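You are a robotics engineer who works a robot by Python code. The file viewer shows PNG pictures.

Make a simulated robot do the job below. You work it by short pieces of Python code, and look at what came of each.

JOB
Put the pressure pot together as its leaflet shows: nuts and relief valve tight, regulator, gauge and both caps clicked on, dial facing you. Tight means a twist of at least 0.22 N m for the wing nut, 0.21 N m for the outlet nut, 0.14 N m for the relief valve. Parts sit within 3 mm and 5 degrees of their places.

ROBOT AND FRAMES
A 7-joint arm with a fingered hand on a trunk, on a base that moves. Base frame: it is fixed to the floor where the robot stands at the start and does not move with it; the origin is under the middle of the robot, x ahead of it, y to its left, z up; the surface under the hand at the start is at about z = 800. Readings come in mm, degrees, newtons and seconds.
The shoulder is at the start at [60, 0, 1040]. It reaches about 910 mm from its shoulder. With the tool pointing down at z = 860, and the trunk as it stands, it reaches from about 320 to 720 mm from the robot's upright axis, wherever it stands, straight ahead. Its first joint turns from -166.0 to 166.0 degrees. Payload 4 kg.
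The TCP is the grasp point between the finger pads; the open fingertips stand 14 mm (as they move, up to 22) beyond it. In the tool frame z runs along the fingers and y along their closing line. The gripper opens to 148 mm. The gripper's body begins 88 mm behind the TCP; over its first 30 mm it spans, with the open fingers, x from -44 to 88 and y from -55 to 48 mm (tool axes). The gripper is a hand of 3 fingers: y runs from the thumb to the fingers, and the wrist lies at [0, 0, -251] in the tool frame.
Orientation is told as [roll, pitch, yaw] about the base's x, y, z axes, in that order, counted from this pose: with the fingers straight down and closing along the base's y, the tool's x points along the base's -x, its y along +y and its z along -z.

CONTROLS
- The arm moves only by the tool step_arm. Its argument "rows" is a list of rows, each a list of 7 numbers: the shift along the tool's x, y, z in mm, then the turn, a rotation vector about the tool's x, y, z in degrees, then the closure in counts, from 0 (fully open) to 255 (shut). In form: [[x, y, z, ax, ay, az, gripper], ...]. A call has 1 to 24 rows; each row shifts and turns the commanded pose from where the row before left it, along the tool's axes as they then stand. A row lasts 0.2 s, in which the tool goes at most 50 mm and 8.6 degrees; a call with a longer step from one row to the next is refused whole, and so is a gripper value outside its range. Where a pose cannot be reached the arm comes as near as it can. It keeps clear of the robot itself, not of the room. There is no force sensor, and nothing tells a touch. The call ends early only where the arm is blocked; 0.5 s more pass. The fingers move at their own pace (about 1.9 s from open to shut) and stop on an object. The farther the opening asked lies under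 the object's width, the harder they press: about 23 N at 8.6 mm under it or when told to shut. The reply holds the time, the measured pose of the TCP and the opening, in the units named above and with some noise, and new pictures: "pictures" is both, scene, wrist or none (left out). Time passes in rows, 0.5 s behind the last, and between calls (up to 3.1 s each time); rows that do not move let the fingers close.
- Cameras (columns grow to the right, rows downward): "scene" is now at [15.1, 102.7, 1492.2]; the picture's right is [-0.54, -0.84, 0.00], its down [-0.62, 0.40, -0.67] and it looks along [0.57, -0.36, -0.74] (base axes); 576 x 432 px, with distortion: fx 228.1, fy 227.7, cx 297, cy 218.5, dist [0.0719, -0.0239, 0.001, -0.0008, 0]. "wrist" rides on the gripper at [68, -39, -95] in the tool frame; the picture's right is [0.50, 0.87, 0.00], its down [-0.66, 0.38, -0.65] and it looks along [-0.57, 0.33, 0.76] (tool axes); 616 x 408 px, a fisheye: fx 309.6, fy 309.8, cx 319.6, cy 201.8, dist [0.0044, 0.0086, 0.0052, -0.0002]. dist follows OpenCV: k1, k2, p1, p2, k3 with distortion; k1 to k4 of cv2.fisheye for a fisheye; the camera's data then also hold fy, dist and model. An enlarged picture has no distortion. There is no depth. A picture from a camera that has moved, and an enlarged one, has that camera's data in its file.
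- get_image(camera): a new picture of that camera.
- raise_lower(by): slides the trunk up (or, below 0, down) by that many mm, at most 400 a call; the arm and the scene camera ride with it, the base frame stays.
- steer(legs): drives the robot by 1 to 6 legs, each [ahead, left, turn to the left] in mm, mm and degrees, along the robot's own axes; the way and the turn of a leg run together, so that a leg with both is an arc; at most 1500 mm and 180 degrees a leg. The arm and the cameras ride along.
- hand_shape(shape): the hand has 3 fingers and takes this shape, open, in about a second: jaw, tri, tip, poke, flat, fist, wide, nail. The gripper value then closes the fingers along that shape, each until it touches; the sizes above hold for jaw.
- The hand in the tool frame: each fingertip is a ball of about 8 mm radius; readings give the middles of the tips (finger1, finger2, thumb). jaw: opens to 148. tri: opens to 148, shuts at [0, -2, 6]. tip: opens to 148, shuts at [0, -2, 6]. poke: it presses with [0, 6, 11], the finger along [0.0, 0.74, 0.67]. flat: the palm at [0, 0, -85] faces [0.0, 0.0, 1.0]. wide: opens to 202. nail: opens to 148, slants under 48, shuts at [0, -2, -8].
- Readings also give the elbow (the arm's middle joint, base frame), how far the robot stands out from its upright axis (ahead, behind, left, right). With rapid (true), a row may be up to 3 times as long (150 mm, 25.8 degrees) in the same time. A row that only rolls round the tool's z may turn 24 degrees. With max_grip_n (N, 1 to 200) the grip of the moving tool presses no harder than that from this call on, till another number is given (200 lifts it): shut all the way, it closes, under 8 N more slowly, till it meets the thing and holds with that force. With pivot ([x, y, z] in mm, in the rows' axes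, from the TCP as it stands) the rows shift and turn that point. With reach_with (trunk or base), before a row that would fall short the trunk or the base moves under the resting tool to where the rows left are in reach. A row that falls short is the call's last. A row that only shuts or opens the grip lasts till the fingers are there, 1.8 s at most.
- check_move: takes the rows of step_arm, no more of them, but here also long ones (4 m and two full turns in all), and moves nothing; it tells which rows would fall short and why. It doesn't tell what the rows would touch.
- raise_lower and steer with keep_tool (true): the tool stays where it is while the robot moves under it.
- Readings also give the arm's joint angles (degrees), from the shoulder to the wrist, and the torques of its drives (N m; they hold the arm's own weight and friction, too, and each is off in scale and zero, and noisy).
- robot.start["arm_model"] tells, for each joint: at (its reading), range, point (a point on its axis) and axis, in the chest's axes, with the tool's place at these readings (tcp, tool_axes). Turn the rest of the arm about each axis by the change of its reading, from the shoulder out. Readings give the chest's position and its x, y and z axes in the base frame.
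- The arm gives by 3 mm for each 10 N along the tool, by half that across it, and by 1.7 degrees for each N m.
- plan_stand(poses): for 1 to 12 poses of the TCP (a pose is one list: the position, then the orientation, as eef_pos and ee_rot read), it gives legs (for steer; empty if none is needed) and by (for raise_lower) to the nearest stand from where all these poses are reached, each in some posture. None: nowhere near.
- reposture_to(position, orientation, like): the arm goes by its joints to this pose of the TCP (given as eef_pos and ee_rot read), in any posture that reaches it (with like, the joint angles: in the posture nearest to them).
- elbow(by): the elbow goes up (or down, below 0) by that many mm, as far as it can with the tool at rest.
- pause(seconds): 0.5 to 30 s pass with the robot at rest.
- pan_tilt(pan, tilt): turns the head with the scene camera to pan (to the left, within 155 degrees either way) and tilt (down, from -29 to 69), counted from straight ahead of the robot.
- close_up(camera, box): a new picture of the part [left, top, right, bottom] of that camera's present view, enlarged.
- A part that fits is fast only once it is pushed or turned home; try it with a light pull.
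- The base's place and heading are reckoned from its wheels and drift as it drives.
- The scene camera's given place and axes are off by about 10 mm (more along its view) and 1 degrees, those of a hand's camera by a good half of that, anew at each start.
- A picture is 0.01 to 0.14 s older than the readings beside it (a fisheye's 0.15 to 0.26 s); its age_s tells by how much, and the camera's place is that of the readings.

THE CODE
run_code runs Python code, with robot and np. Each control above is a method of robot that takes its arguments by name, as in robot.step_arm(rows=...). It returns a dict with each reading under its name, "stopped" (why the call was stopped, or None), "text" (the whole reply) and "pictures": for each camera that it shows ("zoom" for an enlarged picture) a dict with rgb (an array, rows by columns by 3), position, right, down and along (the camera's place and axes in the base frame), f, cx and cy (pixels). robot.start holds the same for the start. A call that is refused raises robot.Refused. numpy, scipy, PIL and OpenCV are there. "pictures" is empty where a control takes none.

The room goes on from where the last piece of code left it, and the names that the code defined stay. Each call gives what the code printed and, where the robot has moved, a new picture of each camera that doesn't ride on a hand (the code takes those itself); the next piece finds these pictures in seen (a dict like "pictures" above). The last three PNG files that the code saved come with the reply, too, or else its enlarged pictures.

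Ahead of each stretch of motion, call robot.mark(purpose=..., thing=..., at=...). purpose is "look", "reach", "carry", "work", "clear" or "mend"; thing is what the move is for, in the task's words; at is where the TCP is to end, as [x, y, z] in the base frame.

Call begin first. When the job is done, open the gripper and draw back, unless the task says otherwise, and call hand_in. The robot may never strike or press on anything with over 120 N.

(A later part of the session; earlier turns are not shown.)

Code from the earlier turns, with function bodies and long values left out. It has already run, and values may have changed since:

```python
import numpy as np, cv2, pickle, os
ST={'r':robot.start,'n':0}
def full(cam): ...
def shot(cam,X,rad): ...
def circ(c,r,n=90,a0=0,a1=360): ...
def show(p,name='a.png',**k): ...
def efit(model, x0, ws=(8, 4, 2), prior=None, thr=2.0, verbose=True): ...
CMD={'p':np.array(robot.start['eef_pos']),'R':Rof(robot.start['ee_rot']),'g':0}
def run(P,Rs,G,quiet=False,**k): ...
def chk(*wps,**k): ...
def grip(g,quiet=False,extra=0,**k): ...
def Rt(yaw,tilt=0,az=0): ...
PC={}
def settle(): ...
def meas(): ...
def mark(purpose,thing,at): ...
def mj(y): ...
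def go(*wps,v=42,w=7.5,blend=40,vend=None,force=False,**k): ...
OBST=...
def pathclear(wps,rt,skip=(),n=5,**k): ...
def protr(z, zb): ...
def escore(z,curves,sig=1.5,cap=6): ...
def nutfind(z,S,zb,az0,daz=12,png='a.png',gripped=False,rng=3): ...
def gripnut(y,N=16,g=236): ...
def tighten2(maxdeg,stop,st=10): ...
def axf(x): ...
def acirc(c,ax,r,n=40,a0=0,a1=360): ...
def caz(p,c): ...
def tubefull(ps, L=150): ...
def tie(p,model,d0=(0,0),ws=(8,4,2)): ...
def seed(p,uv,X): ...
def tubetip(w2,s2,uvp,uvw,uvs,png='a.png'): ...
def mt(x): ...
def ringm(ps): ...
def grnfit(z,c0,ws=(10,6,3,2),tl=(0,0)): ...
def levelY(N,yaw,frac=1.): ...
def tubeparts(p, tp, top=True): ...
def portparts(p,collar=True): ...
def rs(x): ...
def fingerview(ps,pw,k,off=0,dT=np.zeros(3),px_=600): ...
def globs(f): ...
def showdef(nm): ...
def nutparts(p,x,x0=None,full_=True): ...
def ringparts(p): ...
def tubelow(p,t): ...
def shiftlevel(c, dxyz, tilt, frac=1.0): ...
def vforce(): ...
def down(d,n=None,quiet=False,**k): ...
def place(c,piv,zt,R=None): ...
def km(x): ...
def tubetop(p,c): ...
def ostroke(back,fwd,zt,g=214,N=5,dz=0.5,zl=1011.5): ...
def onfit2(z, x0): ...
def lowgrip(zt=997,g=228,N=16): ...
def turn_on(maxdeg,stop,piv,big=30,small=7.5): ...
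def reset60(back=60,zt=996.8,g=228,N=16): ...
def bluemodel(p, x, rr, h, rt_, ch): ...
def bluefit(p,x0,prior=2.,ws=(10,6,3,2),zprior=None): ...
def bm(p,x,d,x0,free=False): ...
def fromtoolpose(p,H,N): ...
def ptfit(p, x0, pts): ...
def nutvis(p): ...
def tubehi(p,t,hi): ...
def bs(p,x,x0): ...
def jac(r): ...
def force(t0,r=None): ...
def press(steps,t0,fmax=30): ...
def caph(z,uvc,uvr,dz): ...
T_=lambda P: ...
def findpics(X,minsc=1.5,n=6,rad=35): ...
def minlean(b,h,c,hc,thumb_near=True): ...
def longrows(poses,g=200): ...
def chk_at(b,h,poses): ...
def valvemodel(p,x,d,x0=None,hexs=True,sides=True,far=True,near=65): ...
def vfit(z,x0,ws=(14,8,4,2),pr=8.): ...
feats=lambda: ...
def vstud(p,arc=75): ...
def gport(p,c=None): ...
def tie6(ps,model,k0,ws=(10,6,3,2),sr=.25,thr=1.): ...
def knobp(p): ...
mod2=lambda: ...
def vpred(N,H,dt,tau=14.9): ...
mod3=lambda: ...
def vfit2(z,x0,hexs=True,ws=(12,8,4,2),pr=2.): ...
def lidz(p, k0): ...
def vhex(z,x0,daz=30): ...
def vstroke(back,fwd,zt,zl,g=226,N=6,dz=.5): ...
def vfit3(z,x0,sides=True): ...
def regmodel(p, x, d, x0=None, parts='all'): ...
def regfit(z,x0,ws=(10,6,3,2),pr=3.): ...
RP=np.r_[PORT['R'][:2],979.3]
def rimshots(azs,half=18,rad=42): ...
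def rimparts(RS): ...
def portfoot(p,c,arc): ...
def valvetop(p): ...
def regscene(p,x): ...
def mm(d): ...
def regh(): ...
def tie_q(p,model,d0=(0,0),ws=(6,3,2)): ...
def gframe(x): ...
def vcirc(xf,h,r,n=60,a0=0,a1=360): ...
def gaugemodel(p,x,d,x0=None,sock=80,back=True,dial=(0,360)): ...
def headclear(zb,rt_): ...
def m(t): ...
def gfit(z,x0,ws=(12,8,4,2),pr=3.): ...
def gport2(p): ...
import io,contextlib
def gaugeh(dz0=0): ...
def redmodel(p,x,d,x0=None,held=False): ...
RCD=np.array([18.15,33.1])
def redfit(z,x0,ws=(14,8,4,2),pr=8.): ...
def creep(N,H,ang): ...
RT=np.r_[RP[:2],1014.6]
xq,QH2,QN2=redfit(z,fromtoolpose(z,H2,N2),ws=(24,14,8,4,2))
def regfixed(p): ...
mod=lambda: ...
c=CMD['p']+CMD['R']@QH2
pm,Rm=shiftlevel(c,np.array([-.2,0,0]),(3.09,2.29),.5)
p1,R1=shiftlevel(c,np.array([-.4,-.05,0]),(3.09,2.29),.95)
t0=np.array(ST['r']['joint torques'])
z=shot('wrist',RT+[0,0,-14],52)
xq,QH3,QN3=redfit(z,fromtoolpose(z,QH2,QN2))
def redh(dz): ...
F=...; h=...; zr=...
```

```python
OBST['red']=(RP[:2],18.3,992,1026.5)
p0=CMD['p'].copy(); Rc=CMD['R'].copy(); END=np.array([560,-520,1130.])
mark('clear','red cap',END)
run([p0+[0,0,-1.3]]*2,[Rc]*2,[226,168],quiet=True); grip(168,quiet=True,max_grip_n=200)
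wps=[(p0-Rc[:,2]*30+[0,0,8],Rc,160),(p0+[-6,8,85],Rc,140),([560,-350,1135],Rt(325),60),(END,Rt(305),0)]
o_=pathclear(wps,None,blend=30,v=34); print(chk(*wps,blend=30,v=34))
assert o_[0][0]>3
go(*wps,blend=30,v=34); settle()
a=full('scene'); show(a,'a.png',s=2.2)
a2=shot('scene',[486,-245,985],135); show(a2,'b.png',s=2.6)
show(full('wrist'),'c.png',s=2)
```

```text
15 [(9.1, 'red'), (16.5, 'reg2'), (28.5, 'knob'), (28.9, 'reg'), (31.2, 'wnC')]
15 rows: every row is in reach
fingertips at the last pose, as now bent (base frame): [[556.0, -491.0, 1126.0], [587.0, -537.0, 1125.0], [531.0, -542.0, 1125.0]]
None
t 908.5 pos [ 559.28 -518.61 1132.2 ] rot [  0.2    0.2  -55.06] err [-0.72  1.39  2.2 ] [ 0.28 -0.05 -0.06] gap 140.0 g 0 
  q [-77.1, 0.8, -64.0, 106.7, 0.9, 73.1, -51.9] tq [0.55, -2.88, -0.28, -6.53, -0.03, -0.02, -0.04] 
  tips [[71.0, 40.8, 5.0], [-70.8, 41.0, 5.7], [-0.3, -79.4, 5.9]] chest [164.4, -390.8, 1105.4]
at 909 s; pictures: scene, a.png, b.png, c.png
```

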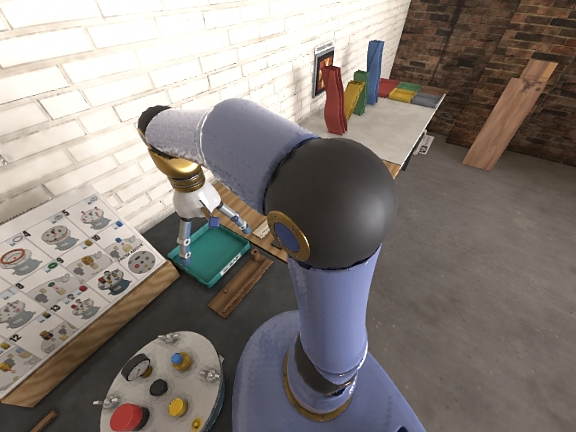

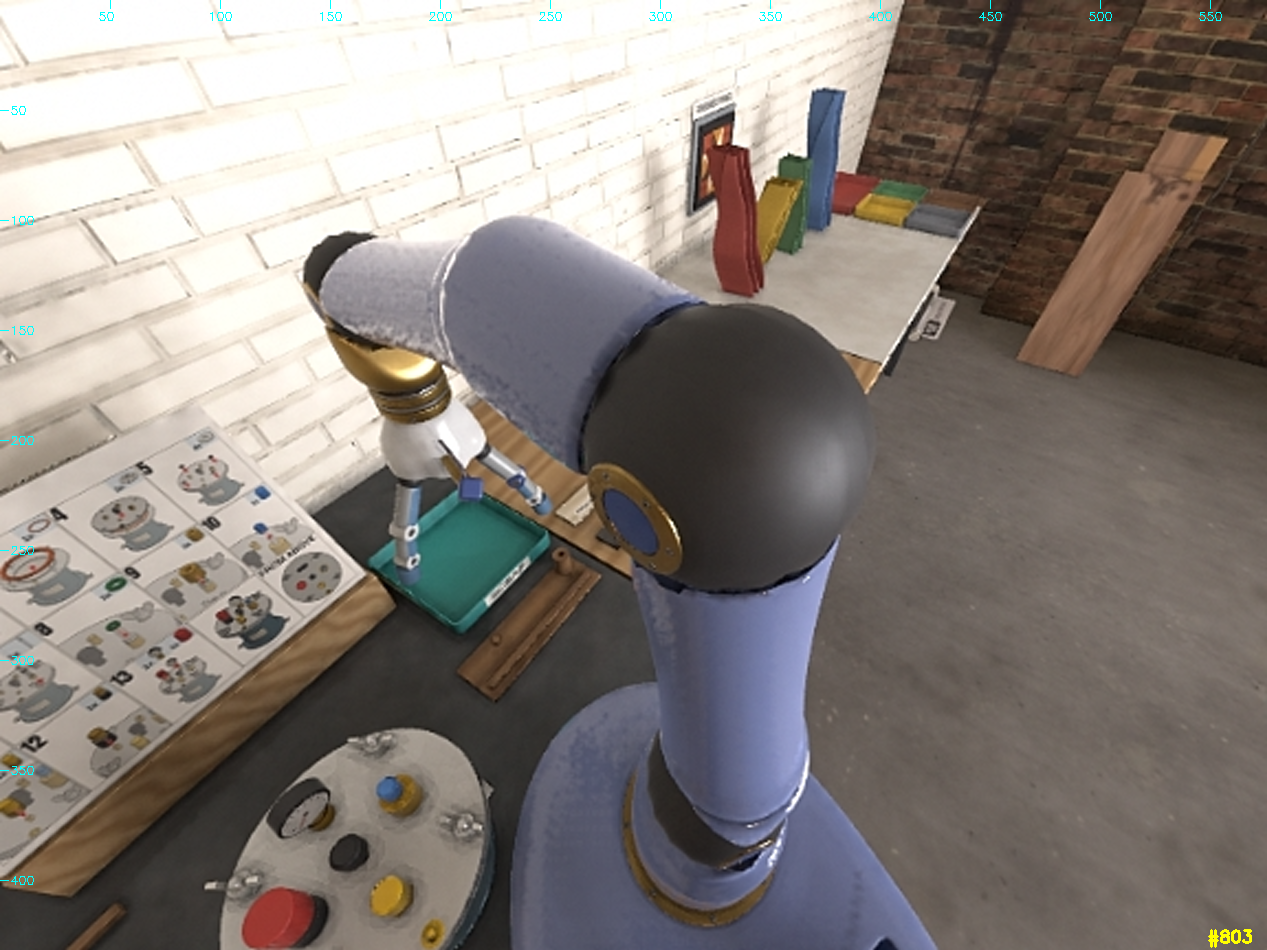

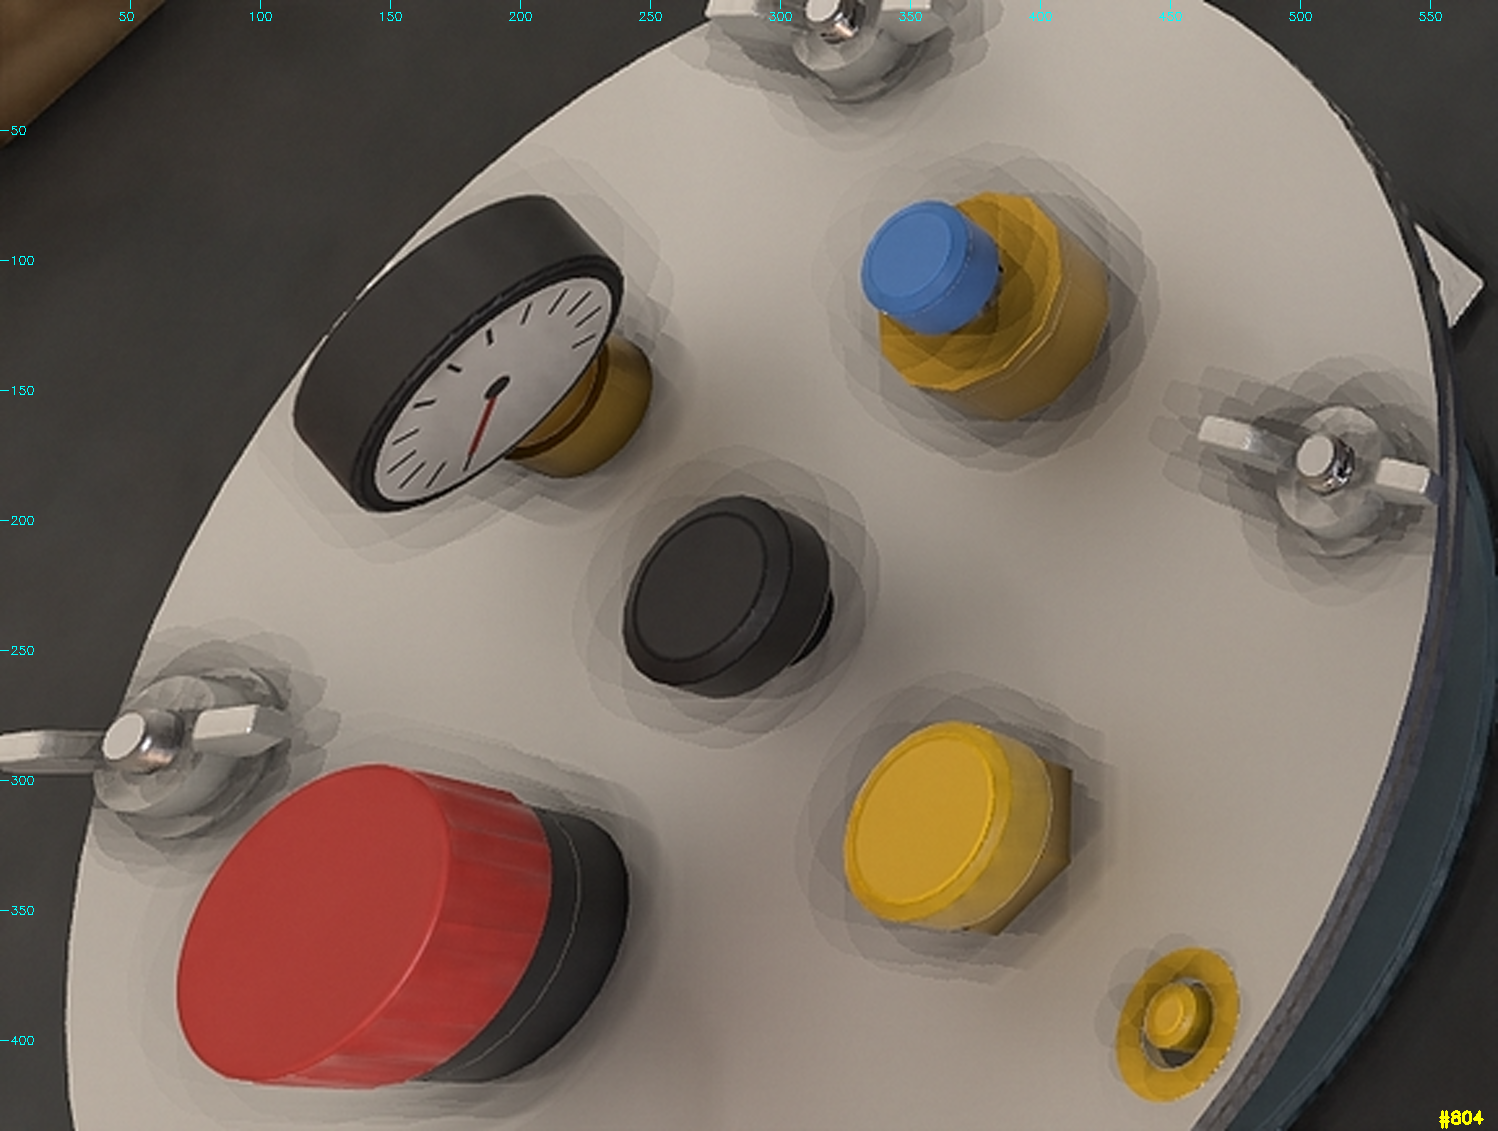

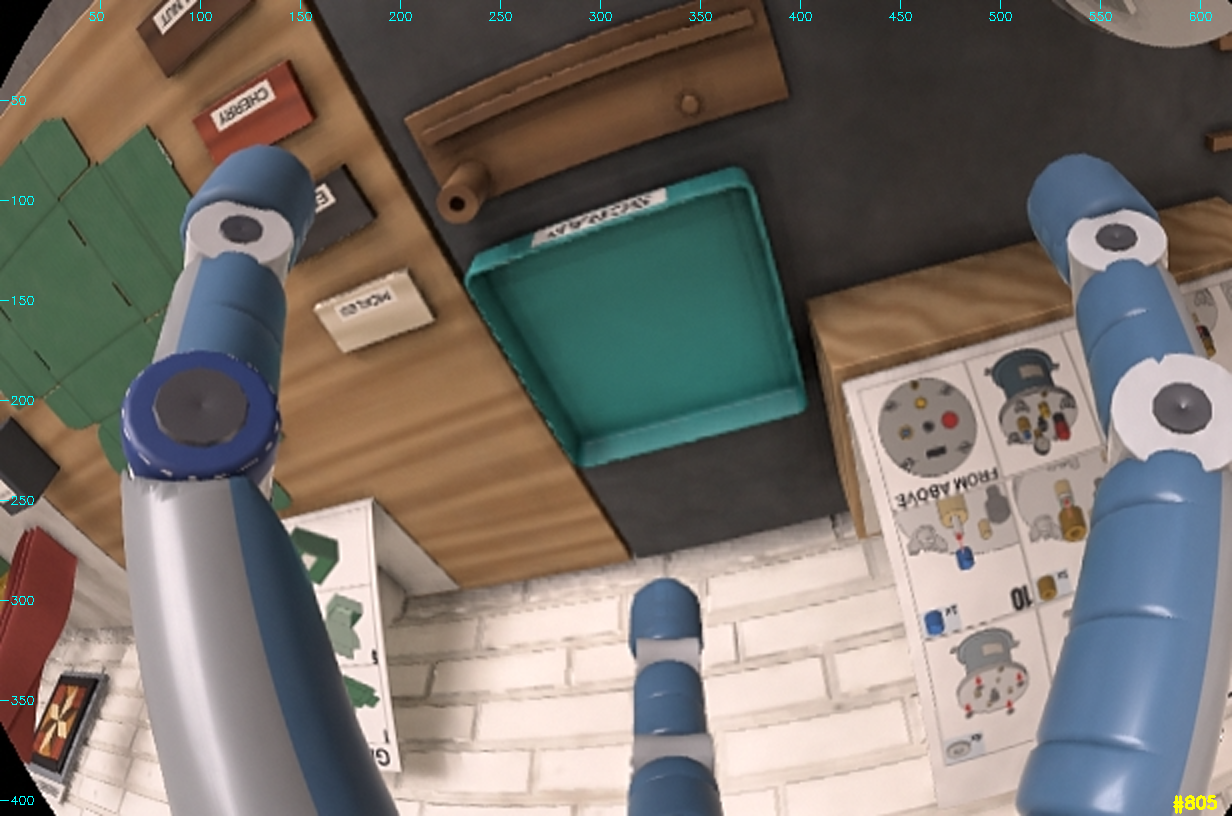

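```python
r = robot.get_image(camera="scene")
print(r["text"][:900])
from PIL import Image
im = r["pictures"]["scene"]["rgb"]
Image.fromarray(im).resize((1152,864), Image.LANCZOS).save("final_scene.png")
try:
    Image.fromarray(a2["rgb"]).save("final_zoom_prev.png")
except Exception as e:
    print("a2:", type(a2), e)
r2 = robot.get_image(camera="wrist")
Image.fromarray(r2["pictures"]["wrist"]["rgb"]).resize((1232,816), Image.LANCZOS).save("final_wrist.png")
```

```text
taken
at 909 s; pictures: final_scene.png, final_zoom_prev.png, final_wrist.png
```

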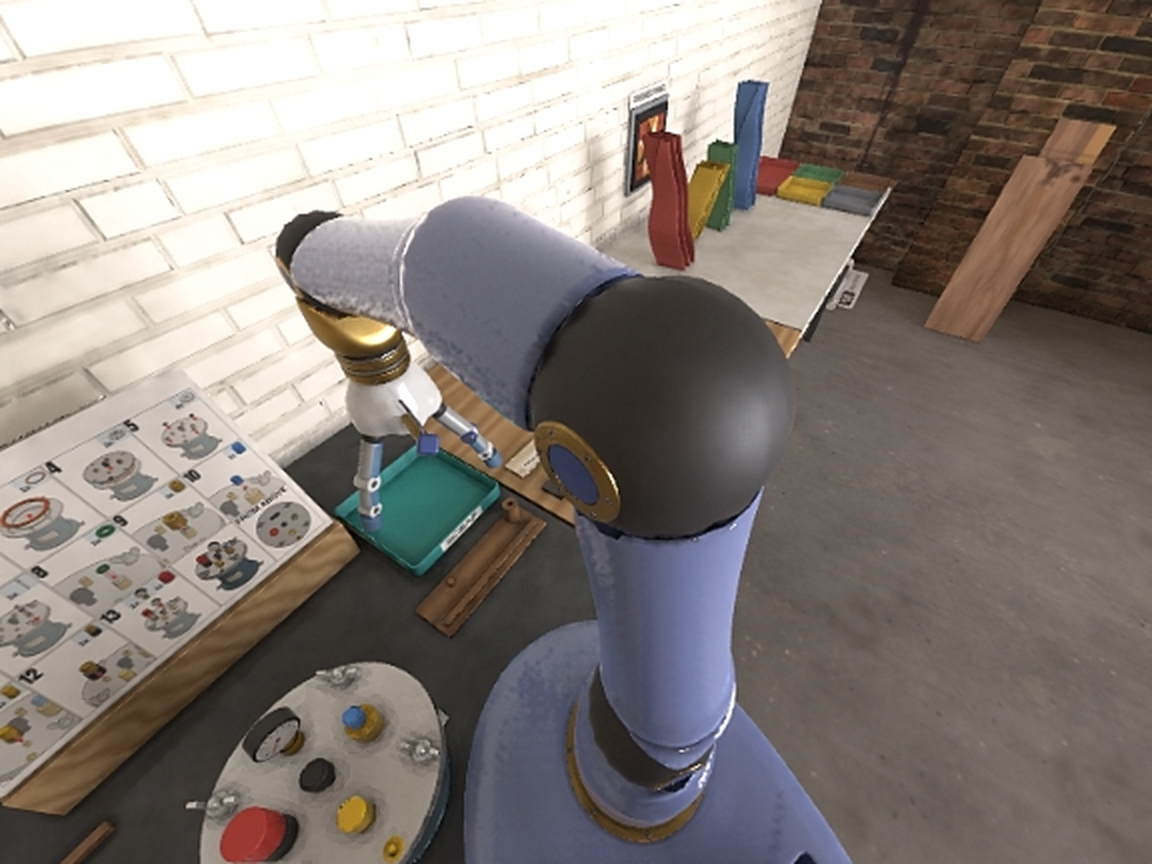

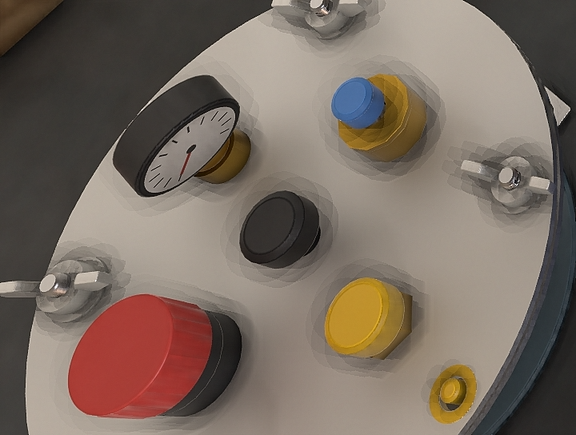

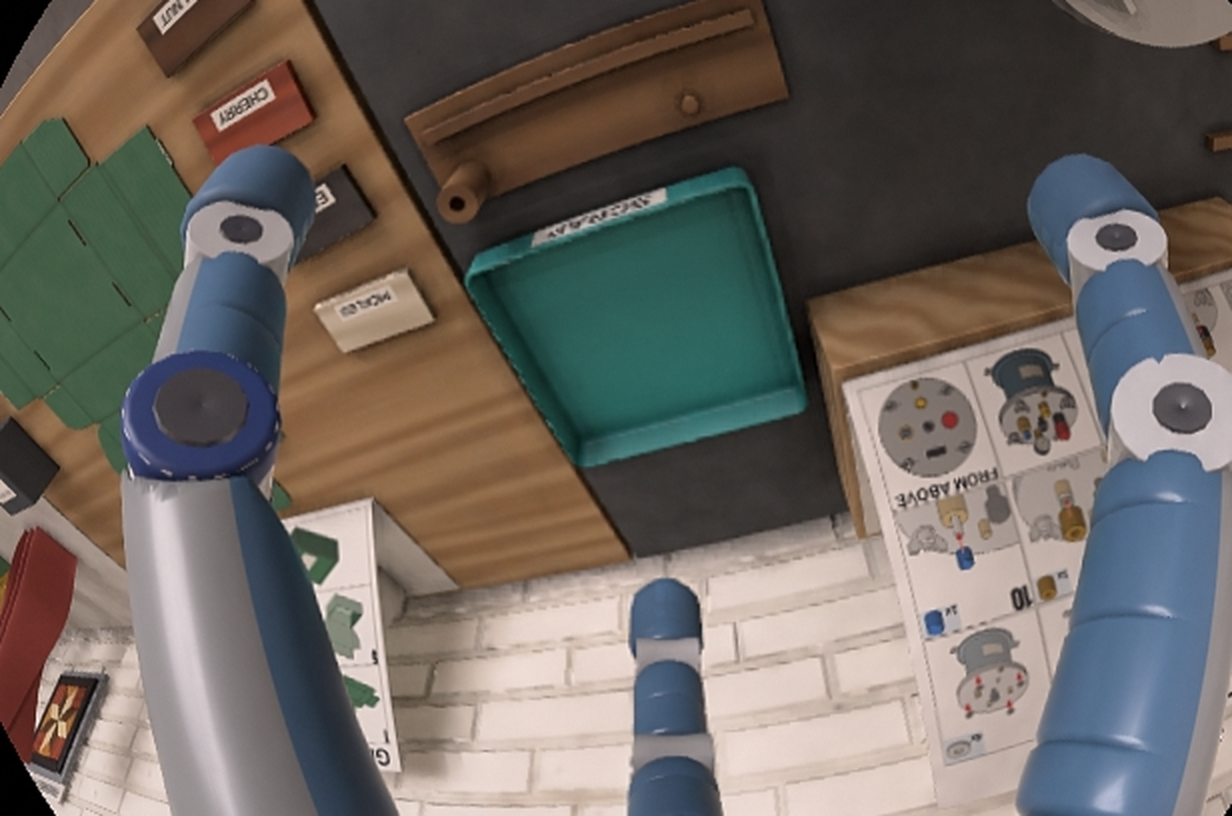

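Request:
hand_in()

```text
Handed in.
```

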